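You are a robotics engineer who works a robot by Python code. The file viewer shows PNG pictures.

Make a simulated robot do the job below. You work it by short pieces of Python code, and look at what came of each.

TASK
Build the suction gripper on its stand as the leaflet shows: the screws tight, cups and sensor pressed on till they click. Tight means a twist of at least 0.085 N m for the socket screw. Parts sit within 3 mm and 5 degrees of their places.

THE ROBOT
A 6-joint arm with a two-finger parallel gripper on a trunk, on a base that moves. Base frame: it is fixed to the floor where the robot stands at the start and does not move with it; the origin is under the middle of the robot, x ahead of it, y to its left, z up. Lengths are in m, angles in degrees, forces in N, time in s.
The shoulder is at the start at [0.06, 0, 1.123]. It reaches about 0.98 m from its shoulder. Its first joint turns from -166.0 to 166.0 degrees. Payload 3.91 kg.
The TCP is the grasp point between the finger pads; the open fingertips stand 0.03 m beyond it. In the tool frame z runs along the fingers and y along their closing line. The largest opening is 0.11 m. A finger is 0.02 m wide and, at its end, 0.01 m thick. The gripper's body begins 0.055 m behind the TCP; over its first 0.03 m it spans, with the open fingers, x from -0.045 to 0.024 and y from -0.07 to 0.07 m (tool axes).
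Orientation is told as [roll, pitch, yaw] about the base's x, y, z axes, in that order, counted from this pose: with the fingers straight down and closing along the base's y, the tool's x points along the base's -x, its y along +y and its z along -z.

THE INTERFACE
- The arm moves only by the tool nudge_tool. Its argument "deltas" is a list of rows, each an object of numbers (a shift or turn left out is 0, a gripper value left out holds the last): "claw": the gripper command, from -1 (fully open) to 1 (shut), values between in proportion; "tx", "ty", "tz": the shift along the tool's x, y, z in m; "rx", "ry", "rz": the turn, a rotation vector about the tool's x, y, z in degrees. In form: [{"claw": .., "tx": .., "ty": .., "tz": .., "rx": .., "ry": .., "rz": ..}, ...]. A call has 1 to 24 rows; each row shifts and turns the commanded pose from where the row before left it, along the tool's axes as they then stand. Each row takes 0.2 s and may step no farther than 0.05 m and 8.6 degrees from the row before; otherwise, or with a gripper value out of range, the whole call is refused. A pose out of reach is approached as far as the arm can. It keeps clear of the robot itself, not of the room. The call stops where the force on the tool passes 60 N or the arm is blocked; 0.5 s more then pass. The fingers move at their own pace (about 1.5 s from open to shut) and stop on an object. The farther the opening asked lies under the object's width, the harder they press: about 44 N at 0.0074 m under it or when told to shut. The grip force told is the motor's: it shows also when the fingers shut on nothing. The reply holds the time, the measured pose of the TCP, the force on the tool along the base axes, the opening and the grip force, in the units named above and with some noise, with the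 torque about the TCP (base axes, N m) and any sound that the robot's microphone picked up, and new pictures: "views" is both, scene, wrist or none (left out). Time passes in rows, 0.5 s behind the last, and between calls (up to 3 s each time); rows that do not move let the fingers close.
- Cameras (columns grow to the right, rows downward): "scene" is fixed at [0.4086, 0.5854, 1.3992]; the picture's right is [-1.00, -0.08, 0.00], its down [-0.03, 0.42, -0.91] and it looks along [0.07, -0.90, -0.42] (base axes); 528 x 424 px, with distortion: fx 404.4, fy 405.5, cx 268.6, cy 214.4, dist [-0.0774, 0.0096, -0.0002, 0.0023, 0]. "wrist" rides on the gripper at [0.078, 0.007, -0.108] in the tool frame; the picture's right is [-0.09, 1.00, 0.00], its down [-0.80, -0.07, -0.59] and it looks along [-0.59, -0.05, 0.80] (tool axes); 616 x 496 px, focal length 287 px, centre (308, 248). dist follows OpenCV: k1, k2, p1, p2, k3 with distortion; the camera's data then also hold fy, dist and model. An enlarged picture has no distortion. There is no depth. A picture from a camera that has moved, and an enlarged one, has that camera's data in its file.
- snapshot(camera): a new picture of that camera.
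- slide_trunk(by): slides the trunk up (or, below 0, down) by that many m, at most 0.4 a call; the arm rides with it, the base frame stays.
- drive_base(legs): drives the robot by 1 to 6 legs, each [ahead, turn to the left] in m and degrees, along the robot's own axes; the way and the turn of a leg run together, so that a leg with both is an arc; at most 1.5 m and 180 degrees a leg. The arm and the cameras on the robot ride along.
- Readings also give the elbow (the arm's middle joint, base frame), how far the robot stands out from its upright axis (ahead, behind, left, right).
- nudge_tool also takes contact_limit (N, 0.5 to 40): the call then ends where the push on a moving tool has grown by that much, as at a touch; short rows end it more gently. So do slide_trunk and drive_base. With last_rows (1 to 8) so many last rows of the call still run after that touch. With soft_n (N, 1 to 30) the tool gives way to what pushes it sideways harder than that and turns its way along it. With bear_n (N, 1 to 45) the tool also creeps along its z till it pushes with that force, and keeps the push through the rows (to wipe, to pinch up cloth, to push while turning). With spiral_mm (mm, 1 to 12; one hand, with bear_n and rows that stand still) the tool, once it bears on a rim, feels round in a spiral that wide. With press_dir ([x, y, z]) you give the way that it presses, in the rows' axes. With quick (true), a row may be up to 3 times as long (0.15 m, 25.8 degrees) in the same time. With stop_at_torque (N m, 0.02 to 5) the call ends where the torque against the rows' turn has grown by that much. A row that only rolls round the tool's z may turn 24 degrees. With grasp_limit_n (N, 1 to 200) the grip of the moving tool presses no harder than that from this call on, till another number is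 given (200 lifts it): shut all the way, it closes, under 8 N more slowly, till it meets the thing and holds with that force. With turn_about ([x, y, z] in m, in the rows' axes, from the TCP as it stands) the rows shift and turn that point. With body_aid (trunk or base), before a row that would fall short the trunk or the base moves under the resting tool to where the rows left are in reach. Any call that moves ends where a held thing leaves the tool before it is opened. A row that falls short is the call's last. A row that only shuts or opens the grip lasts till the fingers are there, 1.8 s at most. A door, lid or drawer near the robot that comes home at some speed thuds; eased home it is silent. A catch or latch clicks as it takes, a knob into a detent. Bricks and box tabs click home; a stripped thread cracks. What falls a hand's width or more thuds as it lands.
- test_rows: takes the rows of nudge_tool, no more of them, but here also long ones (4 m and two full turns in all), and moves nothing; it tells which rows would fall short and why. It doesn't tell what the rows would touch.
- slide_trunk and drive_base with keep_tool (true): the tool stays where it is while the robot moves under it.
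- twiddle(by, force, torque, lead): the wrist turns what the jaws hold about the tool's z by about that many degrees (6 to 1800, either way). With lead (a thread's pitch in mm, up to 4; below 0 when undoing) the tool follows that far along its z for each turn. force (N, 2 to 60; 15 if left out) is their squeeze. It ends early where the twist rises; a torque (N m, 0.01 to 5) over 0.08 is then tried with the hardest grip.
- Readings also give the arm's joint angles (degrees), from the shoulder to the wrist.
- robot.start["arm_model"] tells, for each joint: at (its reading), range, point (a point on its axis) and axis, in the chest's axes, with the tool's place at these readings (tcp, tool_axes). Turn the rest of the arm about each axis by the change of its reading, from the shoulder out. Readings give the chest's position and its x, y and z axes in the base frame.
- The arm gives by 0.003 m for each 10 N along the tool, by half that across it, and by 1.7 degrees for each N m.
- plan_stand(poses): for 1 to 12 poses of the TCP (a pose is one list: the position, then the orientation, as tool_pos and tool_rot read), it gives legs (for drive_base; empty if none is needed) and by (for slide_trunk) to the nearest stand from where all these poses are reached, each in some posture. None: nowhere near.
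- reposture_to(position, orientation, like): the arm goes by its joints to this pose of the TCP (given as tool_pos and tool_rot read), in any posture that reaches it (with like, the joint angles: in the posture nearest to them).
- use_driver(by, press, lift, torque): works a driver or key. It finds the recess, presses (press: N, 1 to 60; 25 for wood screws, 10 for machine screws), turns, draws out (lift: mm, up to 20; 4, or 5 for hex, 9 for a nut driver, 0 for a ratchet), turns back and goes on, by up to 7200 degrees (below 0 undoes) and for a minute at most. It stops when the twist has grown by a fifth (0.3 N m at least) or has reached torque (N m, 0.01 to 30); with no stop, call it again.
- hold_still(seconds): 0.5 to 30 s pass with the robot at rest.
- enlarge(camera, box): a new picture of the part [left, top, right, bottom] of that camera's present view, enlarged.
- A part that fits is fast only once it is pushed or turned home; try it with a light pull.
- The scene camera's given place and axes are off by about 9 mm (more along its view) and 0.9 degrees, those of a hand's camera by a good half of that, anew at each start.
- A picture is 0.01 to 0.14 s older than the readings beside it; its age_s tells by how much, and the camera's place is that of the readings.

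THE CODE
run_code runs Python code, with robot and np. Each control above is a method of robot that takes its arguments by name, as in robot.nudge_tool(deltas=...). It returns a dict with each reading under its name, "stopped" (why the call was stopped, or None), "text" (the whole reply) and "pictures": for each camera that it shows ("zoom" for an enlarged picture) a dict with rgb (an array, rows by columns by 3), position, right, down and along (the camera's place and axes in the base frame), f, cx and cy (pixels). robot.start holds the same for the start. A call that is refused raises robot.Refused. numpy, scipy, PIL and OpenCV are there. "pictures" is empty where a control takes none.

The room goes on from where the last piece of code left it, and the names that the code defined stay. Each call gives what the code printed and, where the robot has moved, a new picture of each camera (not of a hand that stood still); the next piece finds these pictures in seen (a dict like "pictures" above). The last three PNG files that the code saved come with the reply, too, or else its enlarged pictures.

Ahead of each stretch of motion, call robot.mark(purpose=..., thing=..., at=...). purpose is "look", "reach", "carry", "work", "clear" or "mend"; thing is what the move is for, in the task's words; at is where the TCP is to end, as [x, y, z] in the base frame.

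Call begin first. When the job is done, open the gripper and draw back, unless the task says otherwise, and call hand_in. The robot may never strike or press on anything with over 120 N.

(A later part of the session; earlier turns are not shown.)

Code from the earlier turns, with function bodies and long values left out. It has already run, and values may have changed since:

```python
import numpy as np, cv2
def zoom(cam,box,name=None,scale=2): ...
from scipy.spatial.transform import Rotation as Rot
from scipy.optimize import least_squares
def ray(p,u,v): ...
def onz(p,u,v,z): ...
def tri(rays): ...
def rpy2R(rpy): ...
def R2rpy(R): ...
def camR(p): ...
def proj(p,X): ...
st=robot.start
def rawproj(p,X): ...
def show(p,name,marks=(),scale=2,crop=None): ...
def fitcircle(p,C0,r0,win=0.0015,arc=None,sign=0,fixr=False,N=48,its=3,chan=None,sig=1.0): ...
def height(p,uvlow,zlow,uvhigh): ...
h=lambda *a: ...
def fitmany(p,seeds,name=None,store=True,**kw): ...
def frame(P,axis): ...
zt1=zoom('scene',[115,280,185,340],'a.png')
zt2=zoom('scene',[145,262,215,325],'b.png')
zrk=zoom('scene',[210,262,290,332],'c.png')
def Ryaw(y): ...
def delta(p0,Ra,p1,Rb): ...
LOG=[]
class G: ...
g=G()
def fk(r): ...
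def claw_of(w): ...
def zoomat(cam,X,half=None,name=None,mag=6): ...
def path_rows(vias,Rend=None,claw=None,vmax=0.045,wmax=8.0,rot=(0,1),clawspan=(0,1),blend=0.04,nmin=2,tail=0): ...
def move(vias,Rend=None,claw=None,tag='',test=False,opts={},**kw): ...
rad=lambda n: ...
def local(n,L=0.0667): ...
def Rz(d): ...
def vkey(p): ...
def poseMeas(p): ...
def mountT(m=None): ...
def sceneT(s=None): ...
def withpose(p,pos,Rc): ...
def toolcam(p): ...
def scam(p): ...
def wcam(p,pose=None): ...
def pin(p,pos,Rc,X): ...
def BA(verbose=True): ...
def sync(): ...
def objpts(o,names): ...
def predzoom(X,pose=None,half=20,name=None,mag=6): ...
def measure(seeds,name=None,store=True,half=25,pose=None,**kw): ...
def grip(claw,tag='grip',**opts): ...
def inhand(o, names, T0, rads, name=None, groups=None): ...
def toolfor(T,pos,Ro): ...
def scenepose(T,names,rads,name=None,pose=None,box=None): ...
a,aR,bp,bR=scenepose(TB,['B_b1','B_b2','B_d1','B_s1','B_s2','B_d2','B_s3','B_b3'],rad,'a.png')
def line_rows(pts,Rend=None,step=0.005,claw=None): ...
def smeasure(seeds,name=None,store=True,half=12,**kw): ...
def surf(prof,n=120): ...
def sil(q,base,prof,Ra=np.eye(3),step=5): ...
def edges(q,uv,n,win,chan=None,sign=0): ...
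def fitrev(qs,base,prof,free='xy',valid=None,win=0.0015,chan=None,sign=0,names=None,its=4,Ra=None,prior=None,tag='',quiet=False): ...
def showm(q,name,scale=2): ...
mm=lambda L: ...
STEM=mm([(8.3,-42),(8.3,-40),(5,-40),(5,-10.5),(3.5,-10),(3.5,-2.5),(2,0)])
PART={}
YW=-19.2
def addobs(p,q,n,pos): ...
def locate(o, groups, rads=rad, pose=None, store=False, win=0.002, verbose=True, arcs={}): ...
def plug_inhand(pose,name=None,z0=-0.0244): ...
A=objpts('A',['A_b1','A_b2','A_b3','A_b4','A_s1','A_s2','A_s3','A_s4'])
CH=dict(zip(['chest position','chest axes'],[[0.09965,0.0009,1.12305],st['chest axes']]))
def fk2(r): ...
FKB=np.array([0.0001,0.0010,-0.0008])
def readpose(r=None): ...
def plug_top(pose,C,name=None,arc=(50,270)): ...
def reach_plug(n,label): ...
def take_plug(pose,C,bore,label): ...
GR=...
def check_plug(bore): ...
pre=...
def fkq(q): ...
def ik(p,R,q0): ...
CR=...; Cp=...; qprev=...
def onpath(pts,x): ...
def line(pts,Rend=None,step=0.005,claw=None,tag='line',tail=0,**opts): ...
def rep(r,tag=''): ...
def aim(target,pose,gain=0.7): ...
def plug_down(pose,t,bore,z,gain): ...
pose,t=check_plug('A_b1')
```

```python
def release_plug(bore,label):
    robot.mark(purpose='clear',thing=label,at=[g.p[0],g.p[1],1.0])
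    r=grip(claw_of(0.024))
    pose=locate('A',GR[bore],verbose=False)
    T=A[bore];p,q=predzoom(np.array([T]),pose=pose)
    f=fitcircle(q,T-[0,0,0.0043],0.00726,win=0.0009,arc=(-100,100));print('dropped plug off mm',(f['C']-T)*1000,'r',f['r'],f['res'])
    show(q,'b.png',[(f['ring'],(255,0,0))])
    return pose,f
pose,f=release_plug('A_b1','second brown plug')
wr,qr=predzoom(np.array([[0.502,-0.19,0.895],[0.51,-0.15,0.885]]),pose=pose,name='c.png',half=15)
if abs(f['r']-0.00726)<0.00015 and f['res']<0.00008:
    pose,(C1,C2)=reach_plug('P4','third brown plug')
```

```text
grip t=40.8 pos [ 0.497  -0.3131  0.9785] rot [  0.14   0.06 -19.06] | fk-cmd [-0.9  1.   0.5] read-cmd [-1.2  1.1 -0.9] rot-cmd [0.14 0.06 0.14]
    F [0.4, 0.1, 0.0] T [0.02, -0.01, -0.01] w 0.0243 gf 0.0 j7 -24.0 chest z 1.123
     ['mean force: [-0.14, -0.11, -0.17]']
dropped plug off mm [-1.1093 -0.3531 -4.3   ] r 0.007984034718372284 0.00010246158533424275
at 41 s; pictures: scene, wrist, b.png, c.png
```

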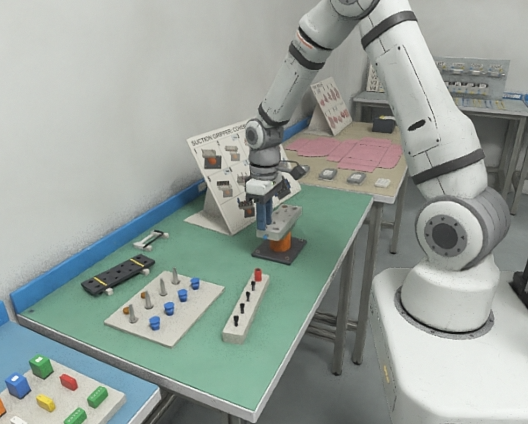

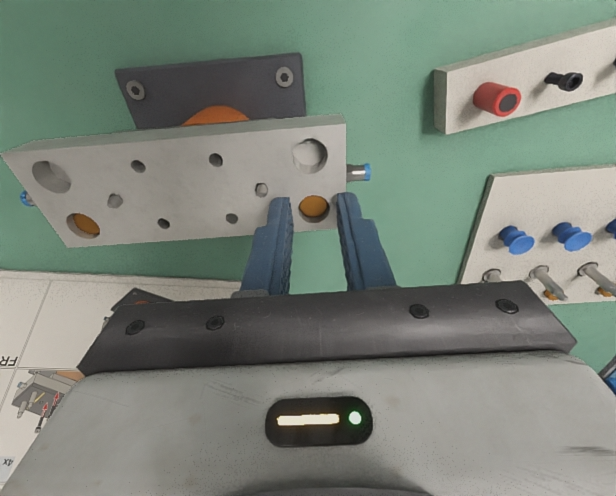

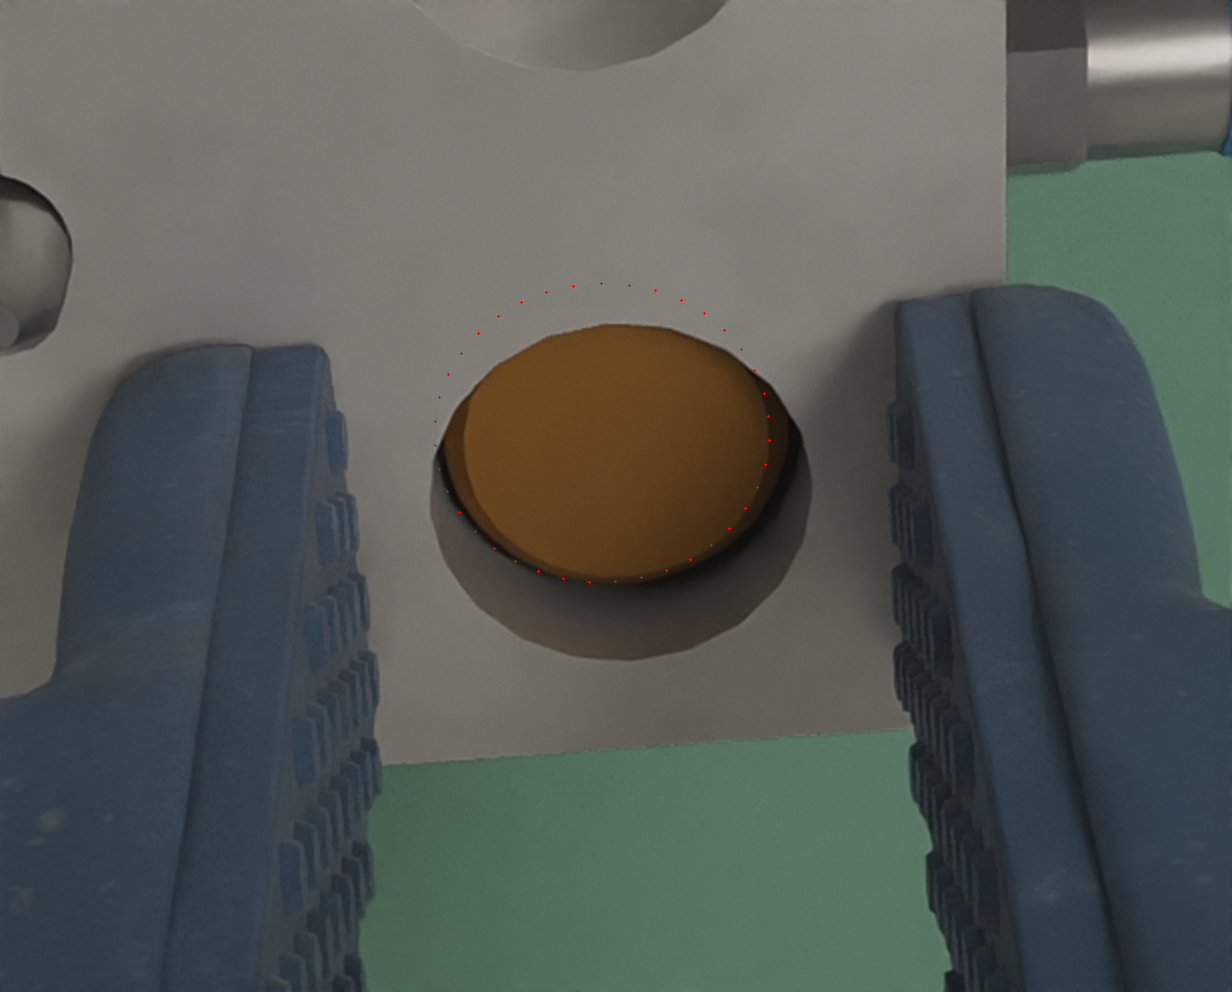

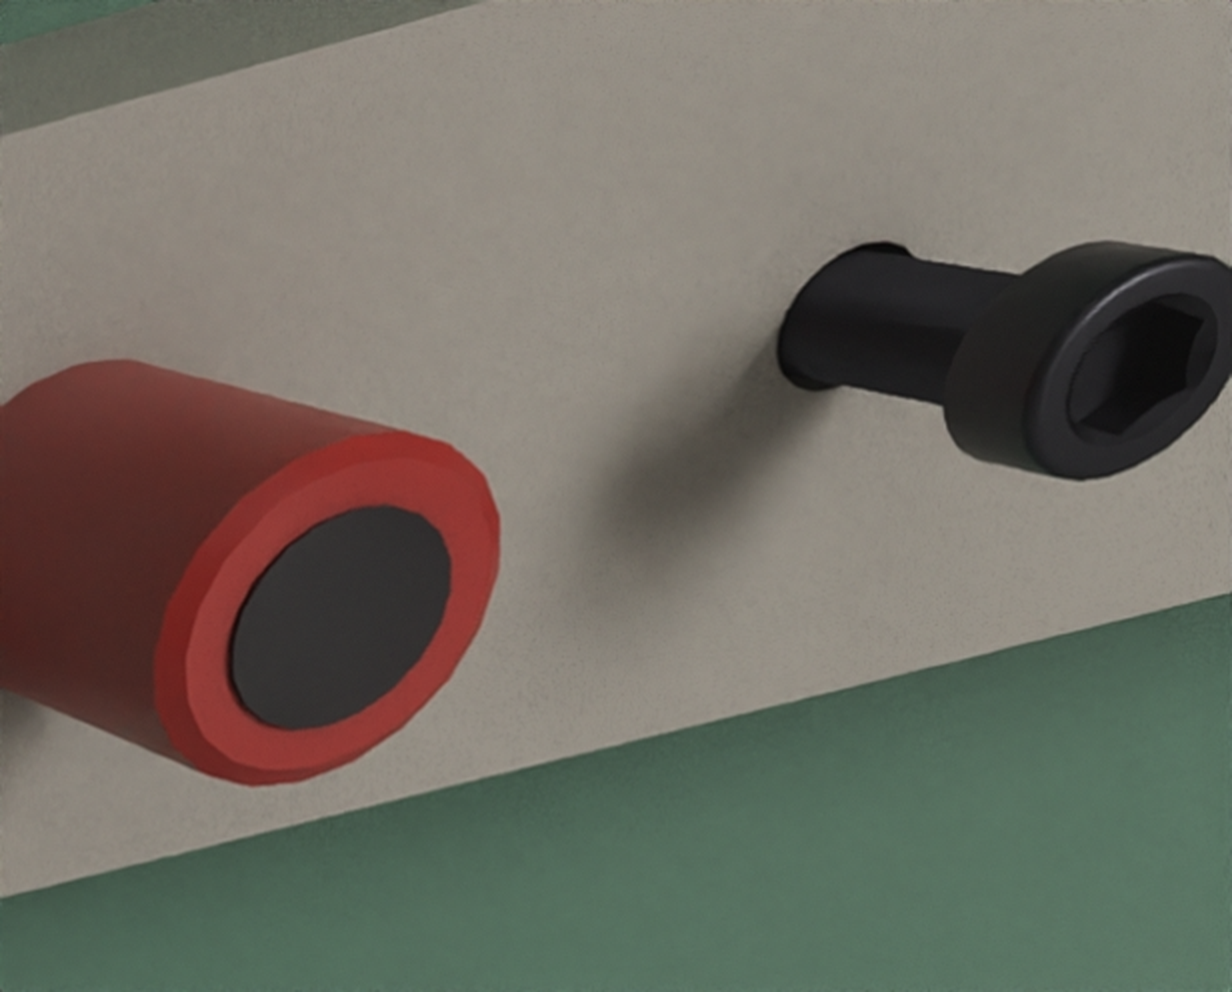

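```python
qs=scam(zrk)
X,e=tri([ray(qs,*h(625,94)),ray(qr,*h(342,617))]);print('sensor top',X,e);PART['N']=X
X,e=tri([ray(qs,*h(567,242)),ray(qr,*h(1142,365))]);print('R4 top',X,e);PART['R4']=X
pose,(C1,C2)=reach_plug('P4','third brown plug')
```

```text
sensor top [ 0.5019 -0.1885  0.9006] [np.float64(6.35973158275361e-05), np.float64(6.359731582748495e-05)]
R4 top [ 0.5084 -0.149   0.8941] [np.float64(3.598595786759386e-05), np.float64(3.5985957867752965e-05)]
 (13 rows) t=43.9 pos [ 0.7498 -0.1251  0.903 ] rot [  0.12   0.03 -19.14] | fk-cmd [0.  0.1 1. ] read-cmd [0.2 0.8 0.7] rot-cmd [0.12 0.03 0.06]
    F [-0.4, 0.0, 0.1] T [0.01, 0.02, -0.01] w 0.0284 gf 0.1 j7 7.0 chest z 1.1231
pose [ 0.7498 -0.125   0.9032] [  0.1015   0.065  -19.1323]
plug top at given z [ 0.7502 -0.1253  0.8649] by size [ 0.7499 -0.1251  0.8655] res 0.017
at 44 s; pictures: scene, wrist, a.png
```

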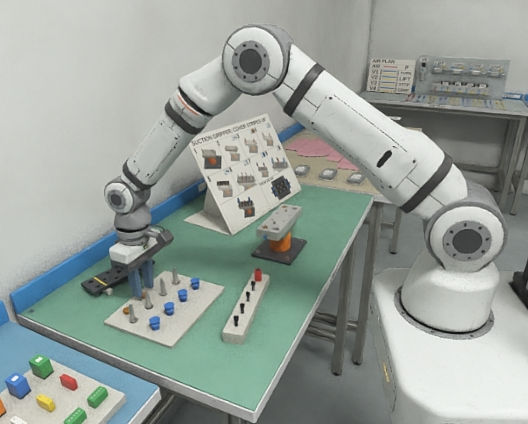

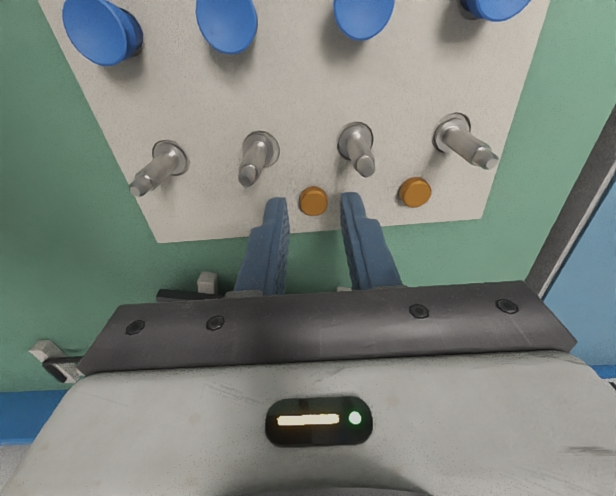

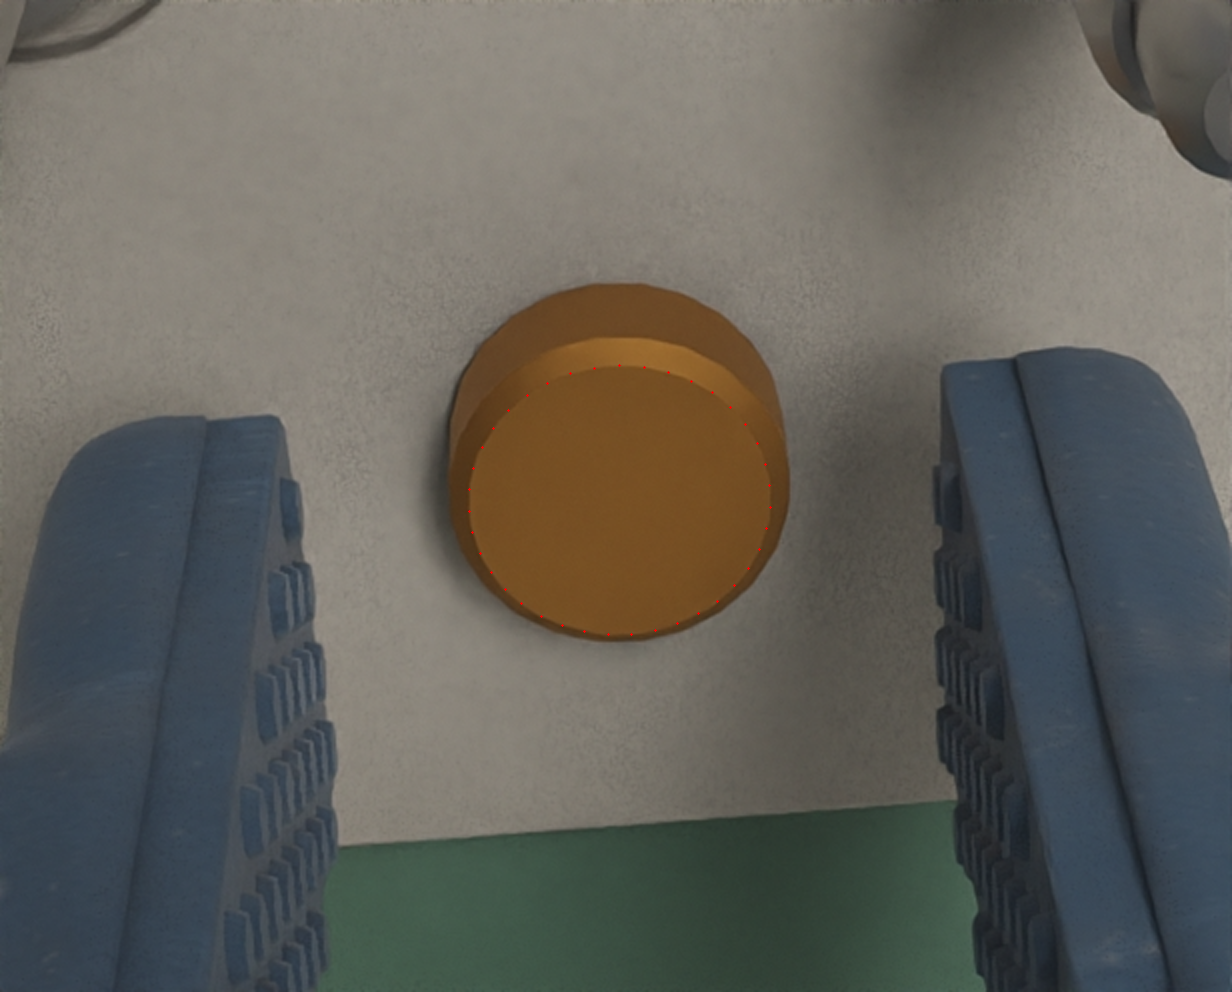

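```python
q1=scam(zt1);q2=scam(zt2);SW={}
for n in ['T1','T2','T3','T4']:
    b=PART[n]+[-0.0003,0.001,0.0008]
    p,q=predzoom(np.array([b,b-[0,0,0.042]]),pose=pose,half=25);SW[n]=q
    PART[n]=fitrev([q,q1 if n=='T1' else q2],b,STEM,'xyz',tag=n,win=0.002)['pos']
showm(SW['T1'],'a.png');showm(SW['T3'],'b.png')
```

```text
T1 [ 0.7448 -0.0436  0.8986] shift [ 0.23 -0.68 -0.44] dr 0.00 tilt [-0. -0.] res mm [0.229, 0.125] n [163, 66]
T2 [ 0.7274 -0.0908  0.8989] shift [-0.02 -0.2  -0.1 ] dr 0.00 tilt [-0.  0.] res mm [0.173, 0.11] n [133, 61]
T3 [ 0.7112 -0.1407  0.8995] shift [ 0.89 -1.89  0.46] dr -0.00 tilt [-0.  0.] res mm [0.054, 0.277] n [157, 58]
T4 [ 0.6958 -0.1858  0.8985] shift [ 0.53 -0.39 -0.51] dr -0.00 tilt [0. 0.] res mm [0.162, 0.355] n [155, 56]
at 44 s; pictures: a.png, b.png
```

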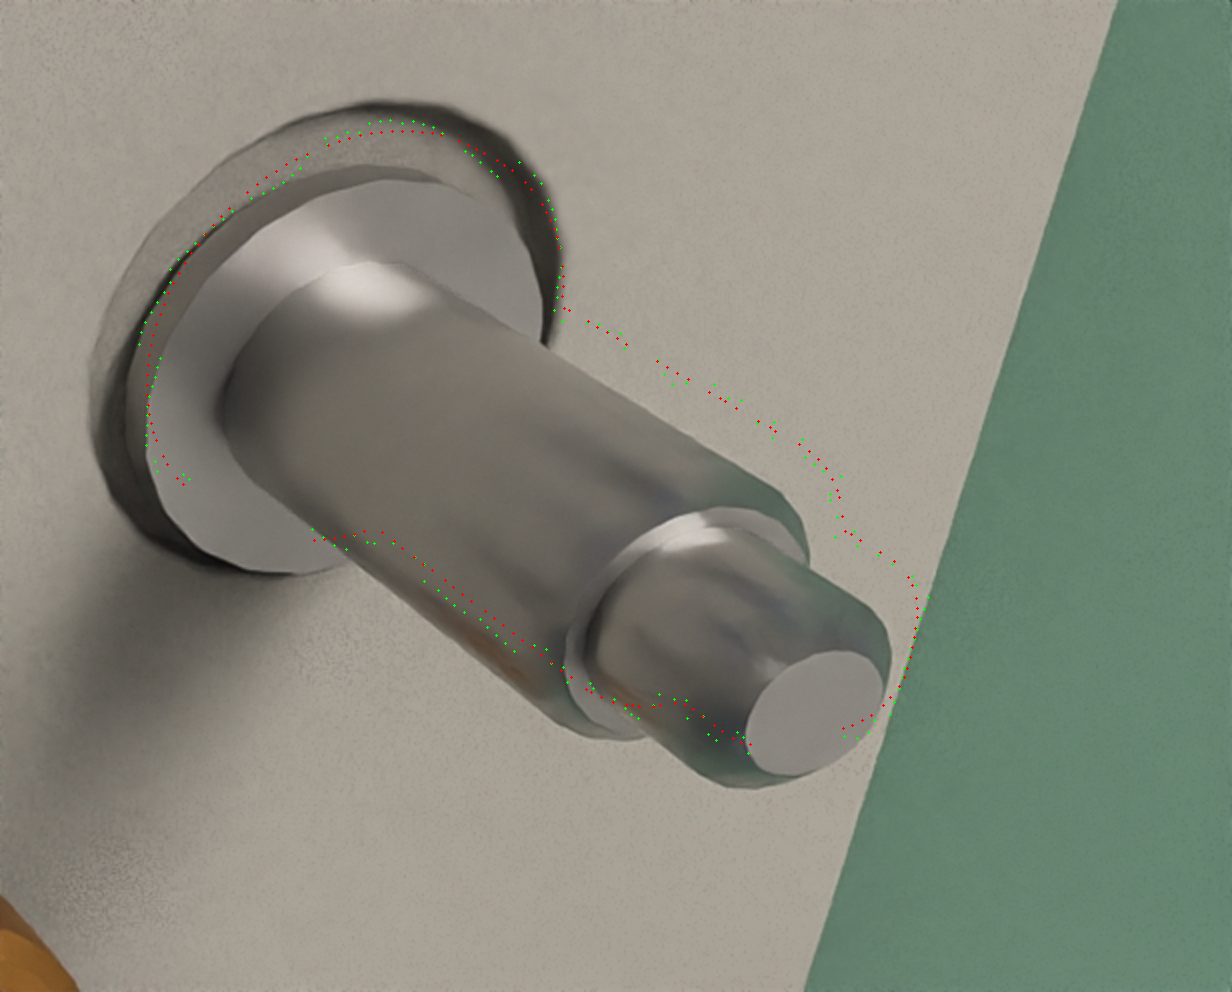

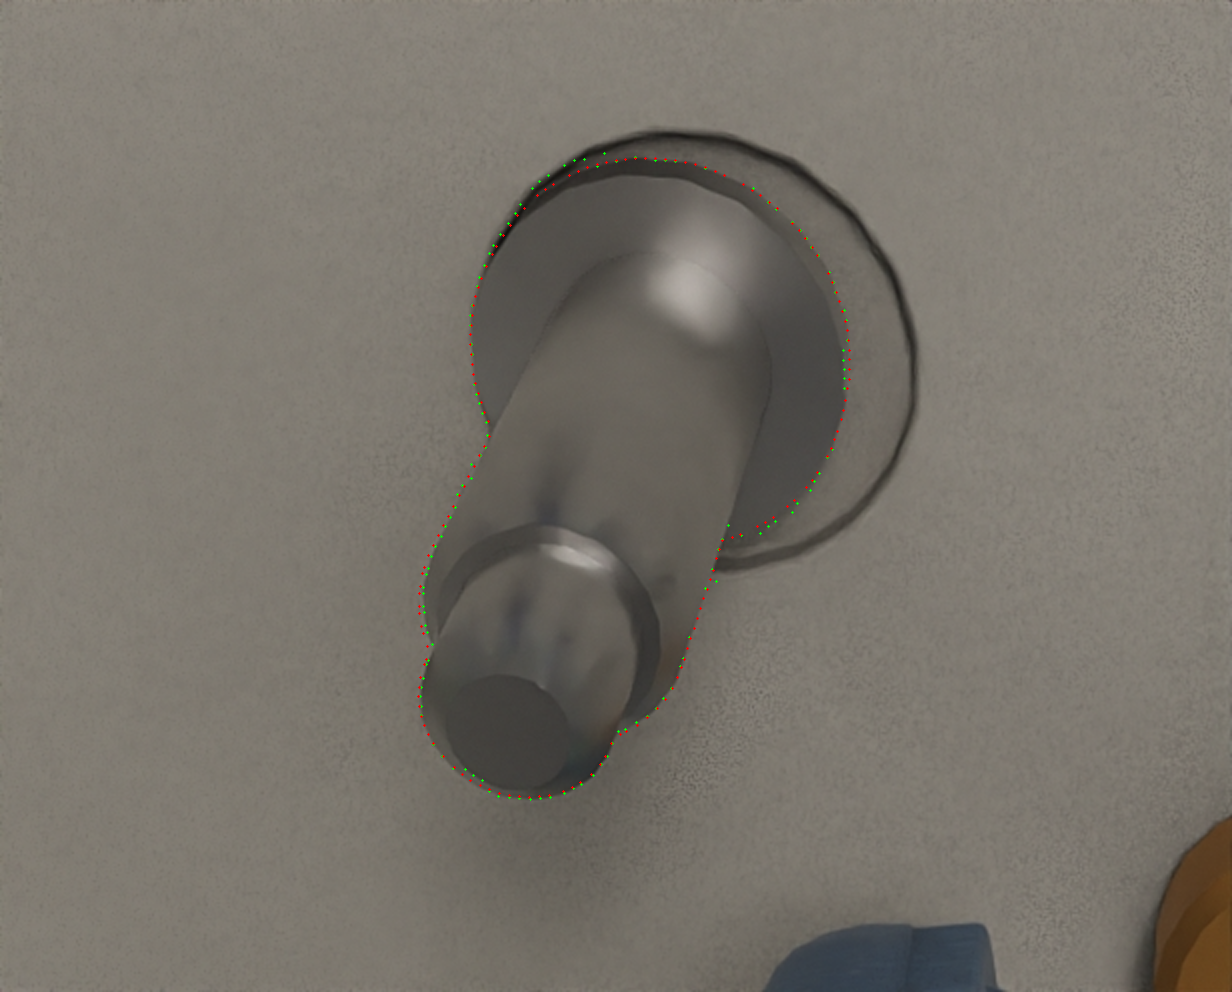

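```python
for n,uw,us,qs in [('T1',(814,712),(255,343),q1),('T3',(506,733),(285,219),q2)]:
    X,e=tri([ray(qs,*h(*us)),ray(SW[n],*h(*uw))]);print(n,X,e)
    f=fitcircle(SW[n],X,0.0022,win=0.0005);print('tip',f['C'],f['r'],f['res'])
    for z in [0.858,0.859,0.860]:
        f=fitcircle(SW[n],[X[0],X[1],z],0.0082,win=0.0008,arc=(70,250));print('collar',f['C'],f['r'],f['res'])
X,e=tri([ray(q1,*h(292,566)),ray(SW['T1'],*h(345,376))]);print('collar',X,e)
X,e=tri([ray(q1,*h(263,398)),ray(SW['T1'],*h(688,622))]);print('shoulder',X,e)
showm(SW['T2'],'a.png');showm(SW['T4'],'b.png')
```

```text
T1 [ 0.7453 -0.0447  0.8983] [np.float64(0.000513890258692082), np.float64(0.0005138902586920636)]
tip [ 0.7459 -0.0446  0.8983] 0.0022155968993035815 2.2606617988914918e-05
collar [ 0.747  -0.0455  0.858 ] 0.009580002360409299 0.0001536176040008658
collar [ 0.7458 -0.0447  0.859 ] 0.008268234033324847 3.773278913701914e-05
collar [ 0.7453 -0.045   0.86  ] 0.008214709883840637 3.7502069919014176e-05
T3 [ 0.7113 -0.1415  0.8974] [np.float64(0.00042728771342693525), np.float64(0.0004272877134271039)]
tip [ 0.7119 -0.1415  0.8974] 0.002319079478410343 7.220607400802302e-05
collar [ 0.7116 -0.1413  0.858 ] 0.008383364910589297 5.10226076280134e-05
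collar [ 0.7114 -0.141   0.859 ] 0.008329449030801564 5.078166833223825e-05
collar [ 0.7112 -0.1407  0.86  ] 0.00827534273402094 5.024833202945528e-05
collar [ 0.7456 -0.0443  0.8579] [np.float64(0.0004159279642822631), np.float64(0.0004159279642822652)]
shoulder [ 0.7455 -0.0444  0.8887] [np.float64(0.0006181054247264122), np.float64(0.0006181054247266549)]
at 44 s; pictures: a.png, b.png
```

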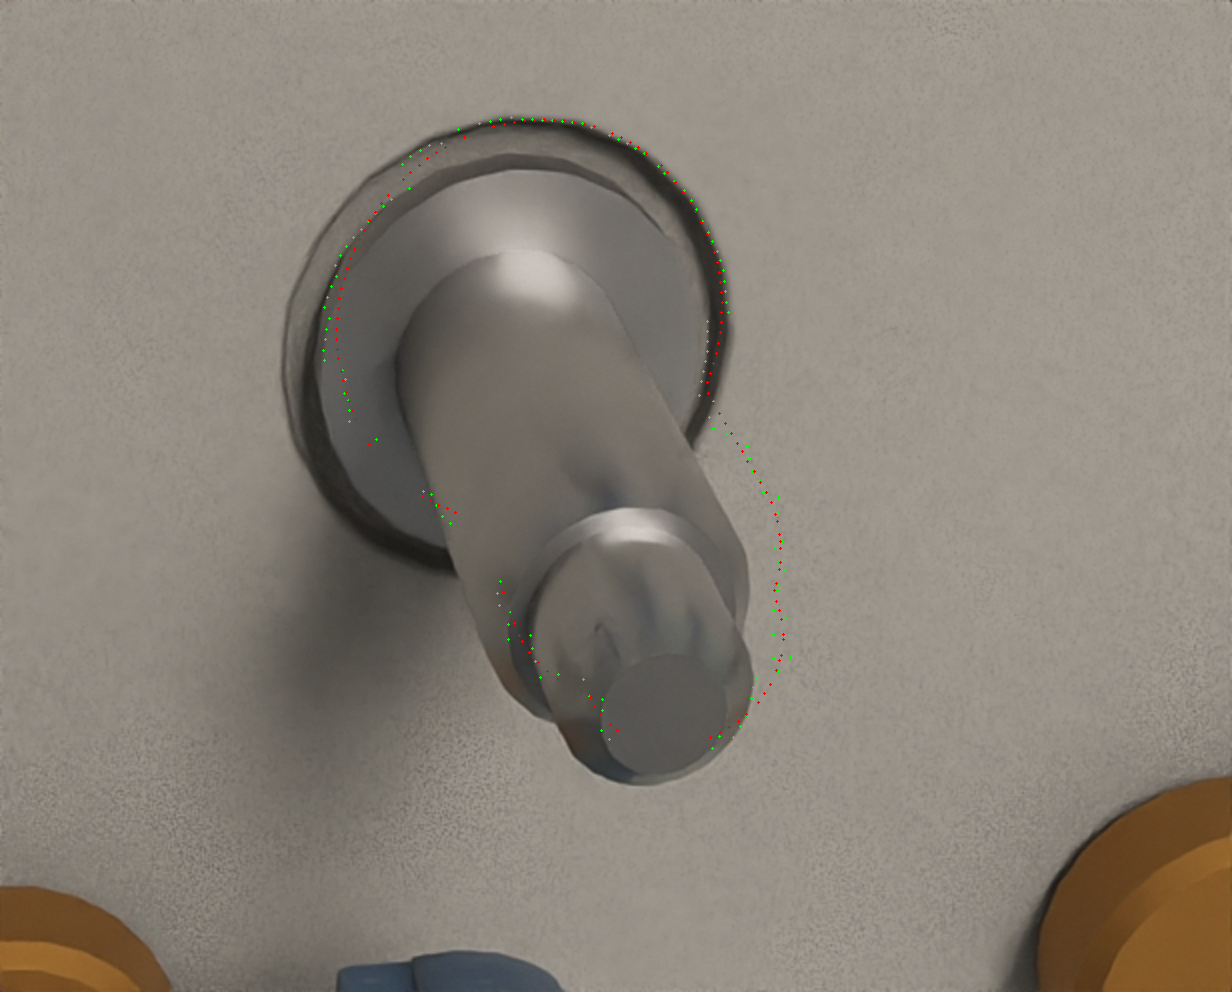

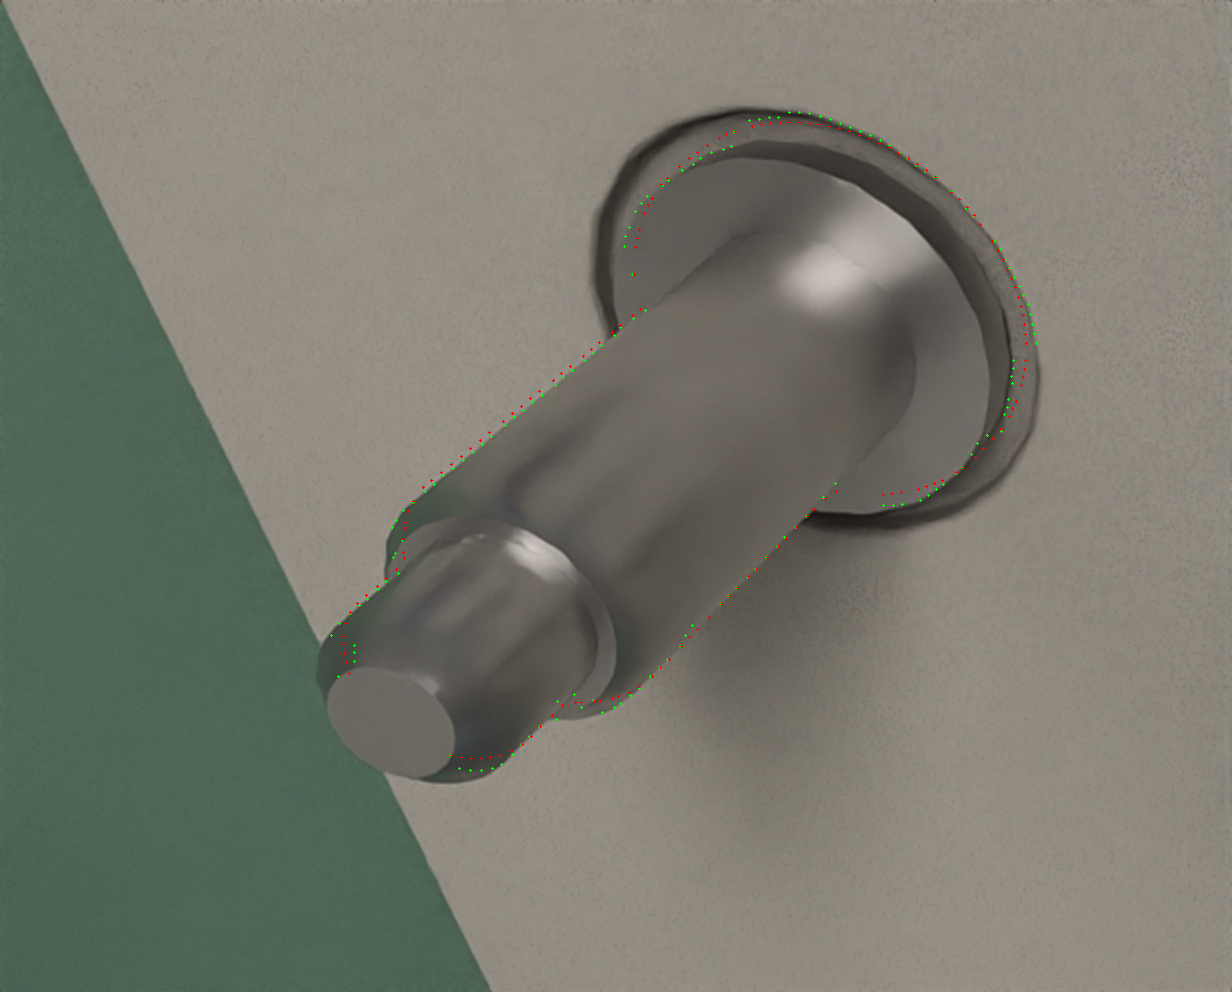

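```python
for n,uw in [('T1',(814,712)),('T2',(664,712)),('T3',(506,733)),('T4',(391,722))]:
    PART[n]=onz(SW[n],*h(*uw),0.8987)-[0.0004,0,0];print(n,PART[n])
def take_plug(pose,C,bore,label):
    r=line([aim([C[0],C[1],C[2]+0.0265],pose,0.8)],Ryaw(YW),contact_limit=4)
    r=grip(1.0,grasp_limit_n=20)
    assert 0.014<r['gripper_width']<0.017
    T=A[bore]
    robot.mark(purpose='carry',thing=label+' into its bore',at=[T[0],T[1],0.978])
    r=move([[g.p[0],g.p[1],1.0],[T[0],T[1],1.03],[T[0],T[1],0.9855]],Ryaw(YW),blend=0.035)
take_plug(pose,(C1+C2)/2,'A_b4','third brown plug')
pose,t=check_plug('A_b4')
```

```text
T1 [ 0.7453 -0.0447  0.8987]
T2 [ 0.7279 -0.0921  0.8987]
T3 [ 0.711  -0.1409  0.8987]
T4 [ 0.6957 -0.1869  0.8987]
line (3 rows) t=45.0 pos [ 0.751  -0.1254  0.8917] rot [  0.14  -0.07 -19.14] | fk-cmd [0.9 0.  1. ] read-cmd [ 1.  -0.5  0.1] rot-cmd [ 0.14 -0.07  0.06]
    F [-0.4, 0.5, -0.8] T [-0.05, 0.03, 0.03] w 0.0284 gf 0.1 j7 7.0 chest z 1.1231
grip t=46.4 pos [ 0.7514 -0.1257  0.8922] rot [  0.07  -0.08 -19.07] | fk-cmd [ 1.3 -0.3  1.5] read-cmd [ 0.7 -1.6  0.2] rot-cmd [ 0.07 -0.08  0.13]
    F [-0.3, 0.6, 0.0] T [-0.01, -0.02, 0.02] w 0.0152 gf 21.3 j7 7.0 chest z 1.1231
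     ['mean force: [0.02, -0.12, 0.17]']
 (16 rows) t=50.0 pos [ 0.4251 -0.4296  0.9846] rot [  0.17   0.12 -19.07] | fk-cmd [ 0.5  0.2 -0.9] read-cmd [ 0.1 -0.8 -1.9] rot-cmd [0.17 0.12 0.13]
    F [0.1, -0.2, -0.1] T [0.0, -0.01, 0.03] w 0.0153 gf 22.1 j7 -39.3 chest z 1.1231
located [ 0.4249 -0.4302  0.9849] [  0.11   0.1  -19.1 ] shift [-0.2  -0.14  0.48] [-0.   -0.01 -0.  ] n 4 cost 0.5
in tool [ 0.6644 -0.1009 26.5009] [ 1.1511 -0.0846 25.6546] res 2.165678365842168e-05 off bore mm [-0.9153 -0.0175 12.9134]
at 50 s; pictures: scene, wrist, a.png
```

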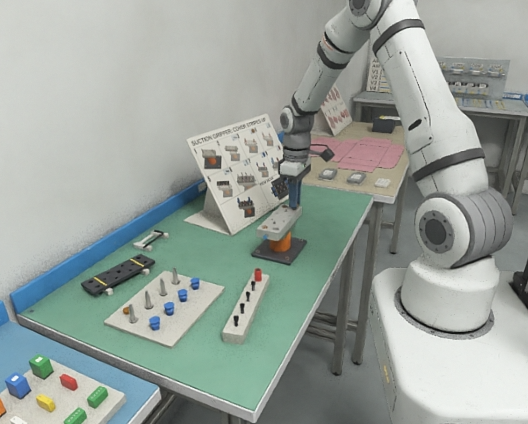

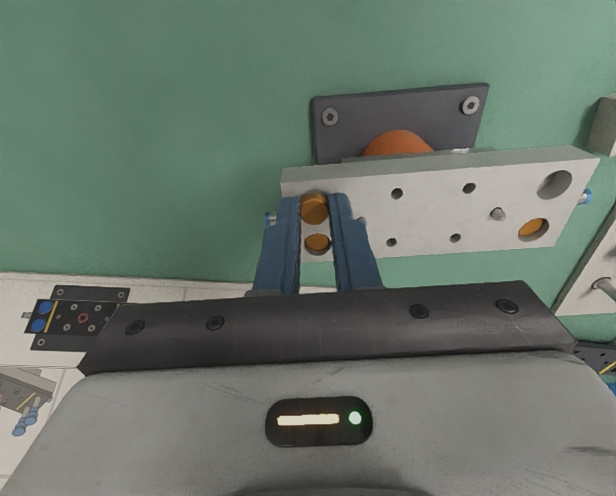

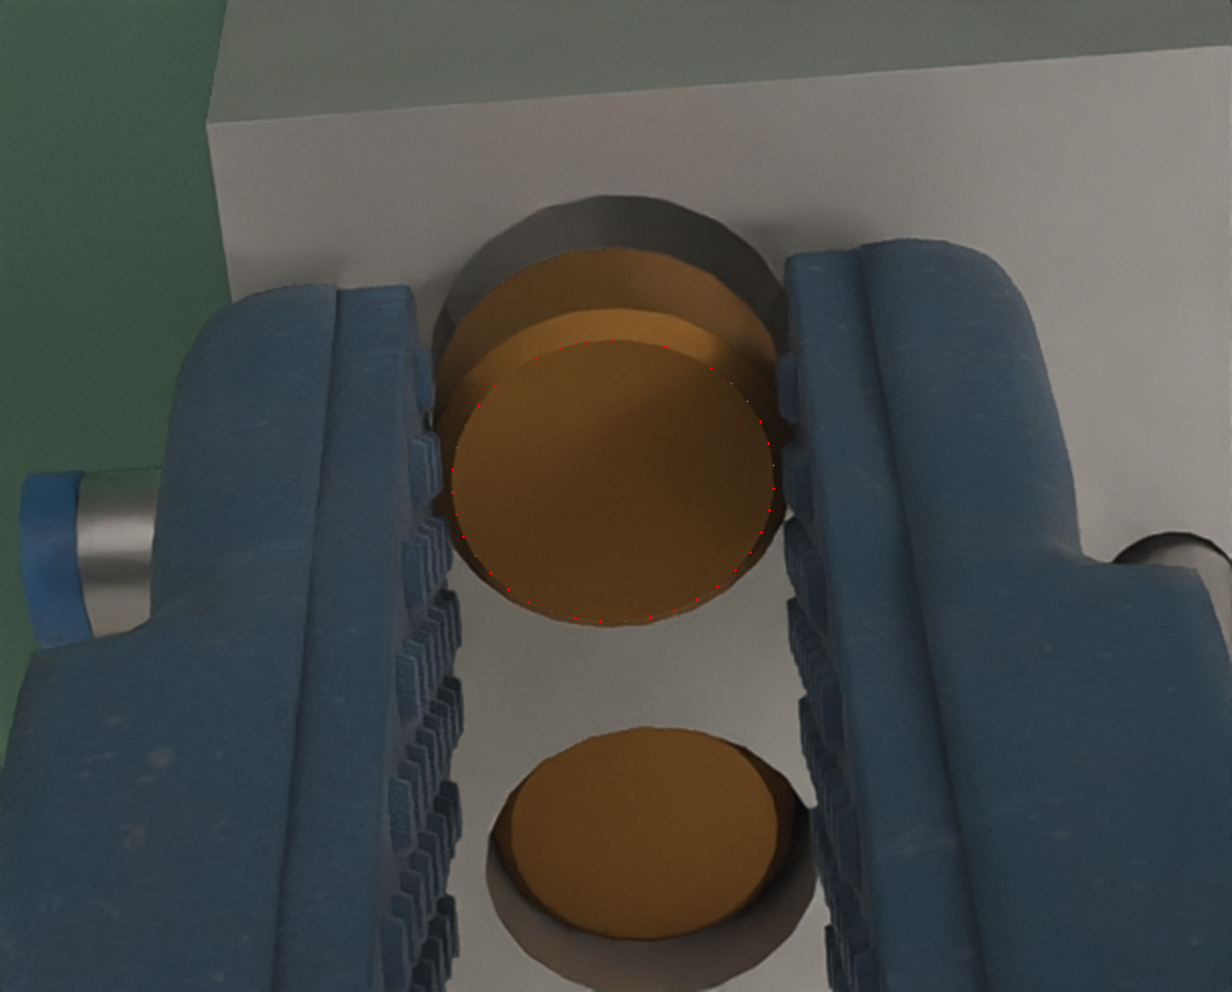

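```python
r=plug_down(pose,t,'A_b4',0.9777,0.8)
pose,t=check_plug('A_b4')
```

```text
line (2 rows) t=50.9 pos [ 0.4261 -0.4295  0.9784] rot [  0.05  -0.03 -19.07] | fk-cmd [0.7 0.3 0.2] read-cmd [ 0.4  0.3 -0.5] rot-cmd [ 0.05 -0.03  0.13]
    F [-0.7, -0.5, 0.0] T [0.06, 0.03, 0.0] w 0.0153 gf 22.5 j7 -39.2 chest z 1.1231
located [ 0.4259 -0.4294  0.9781] [  0.05  -0.   -19.13] shift [ 0.04  0.15 -0.01] [ 0.02 -0.   -0.04] n 4 cost 0.3
in tool [ 0.6677 -0.1045 26.4999] [ 1.1516 -0.0883 25.6584] res 1.8306430225524962e-05 off bore mm [0.0995 0.7395 6.1035]
at 51 s; pictures: scene, wrist, a.png
```

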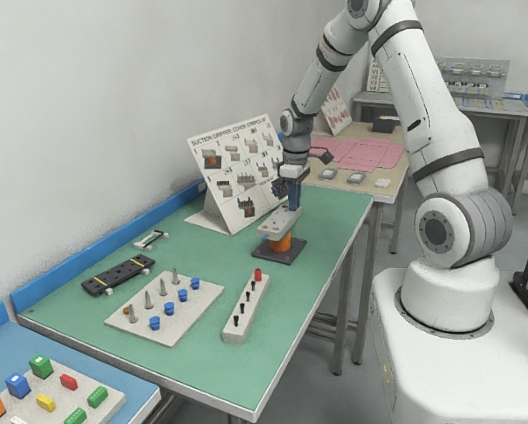

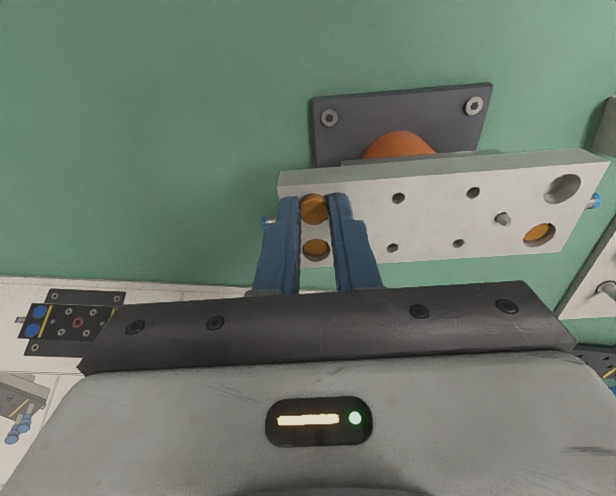

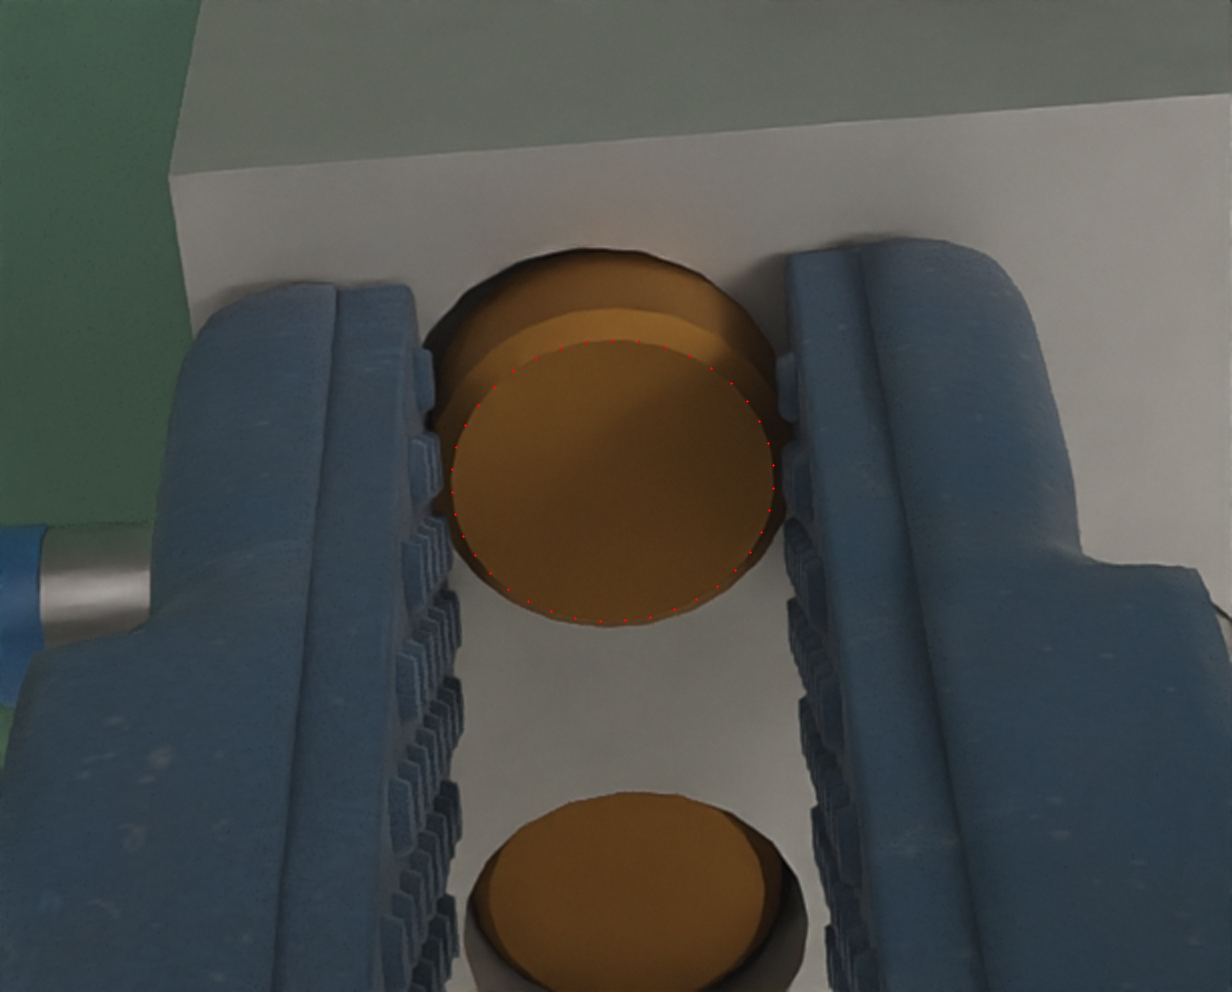

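```python
pose,f=release_plug('A_b4','third brown plug')
pose,(C1,C2)=reach_plug('P3','fourth brown plug')
```

```text
grip t=51.7 pos [ 0.426  -0.4293  0.9775] rot [  0.11   0.05 -19.07] | fk-cmd [ 0.5  0.5 -0.7] read-cmd [ 0.6  0.2 -0.8] rot-cmd [0.11 0.05 0.13]
    F [-0.1, 0.0, -0.3] T [-0.02, -0.03, 0.03] w 0.0245 gf 0.1 j7 -39.2 chest z 1.123
     ['mean force: [-0.26, -0.2, 0.09]']
dropped plug off mm [ 0.0406  0.3668 -4.3   ] r 0.007750438501192861 5.610742789991831e-05
 (17 rows) t=55.7 pos [ 0.7704 -0.0676  0.9029] rot [  0.02  -0.09 -18.99] | fk-cmd [2.1 1.9 0.9] read-cmd [ 1.4  2.3 -0.4] rot-cmd [ 0.02 -0.09  0.21]
    F [0.6, -0.7, 0.5] T [0.0, 0.0, 0.0] w 0.0282 gf 0.0 j7 12.7 chest z 1.1231
pose [ 0.7702 -0.0676  0.9026] [ -0.0315   0.0058 -19.0319]
plug top at given z [ 0.7693 -0.0694  0.8649] by size [ 0.769  -0.0693  0.8657] res 0.017
at 56 s; pictures: scene, wrist, b.png, a.png
```

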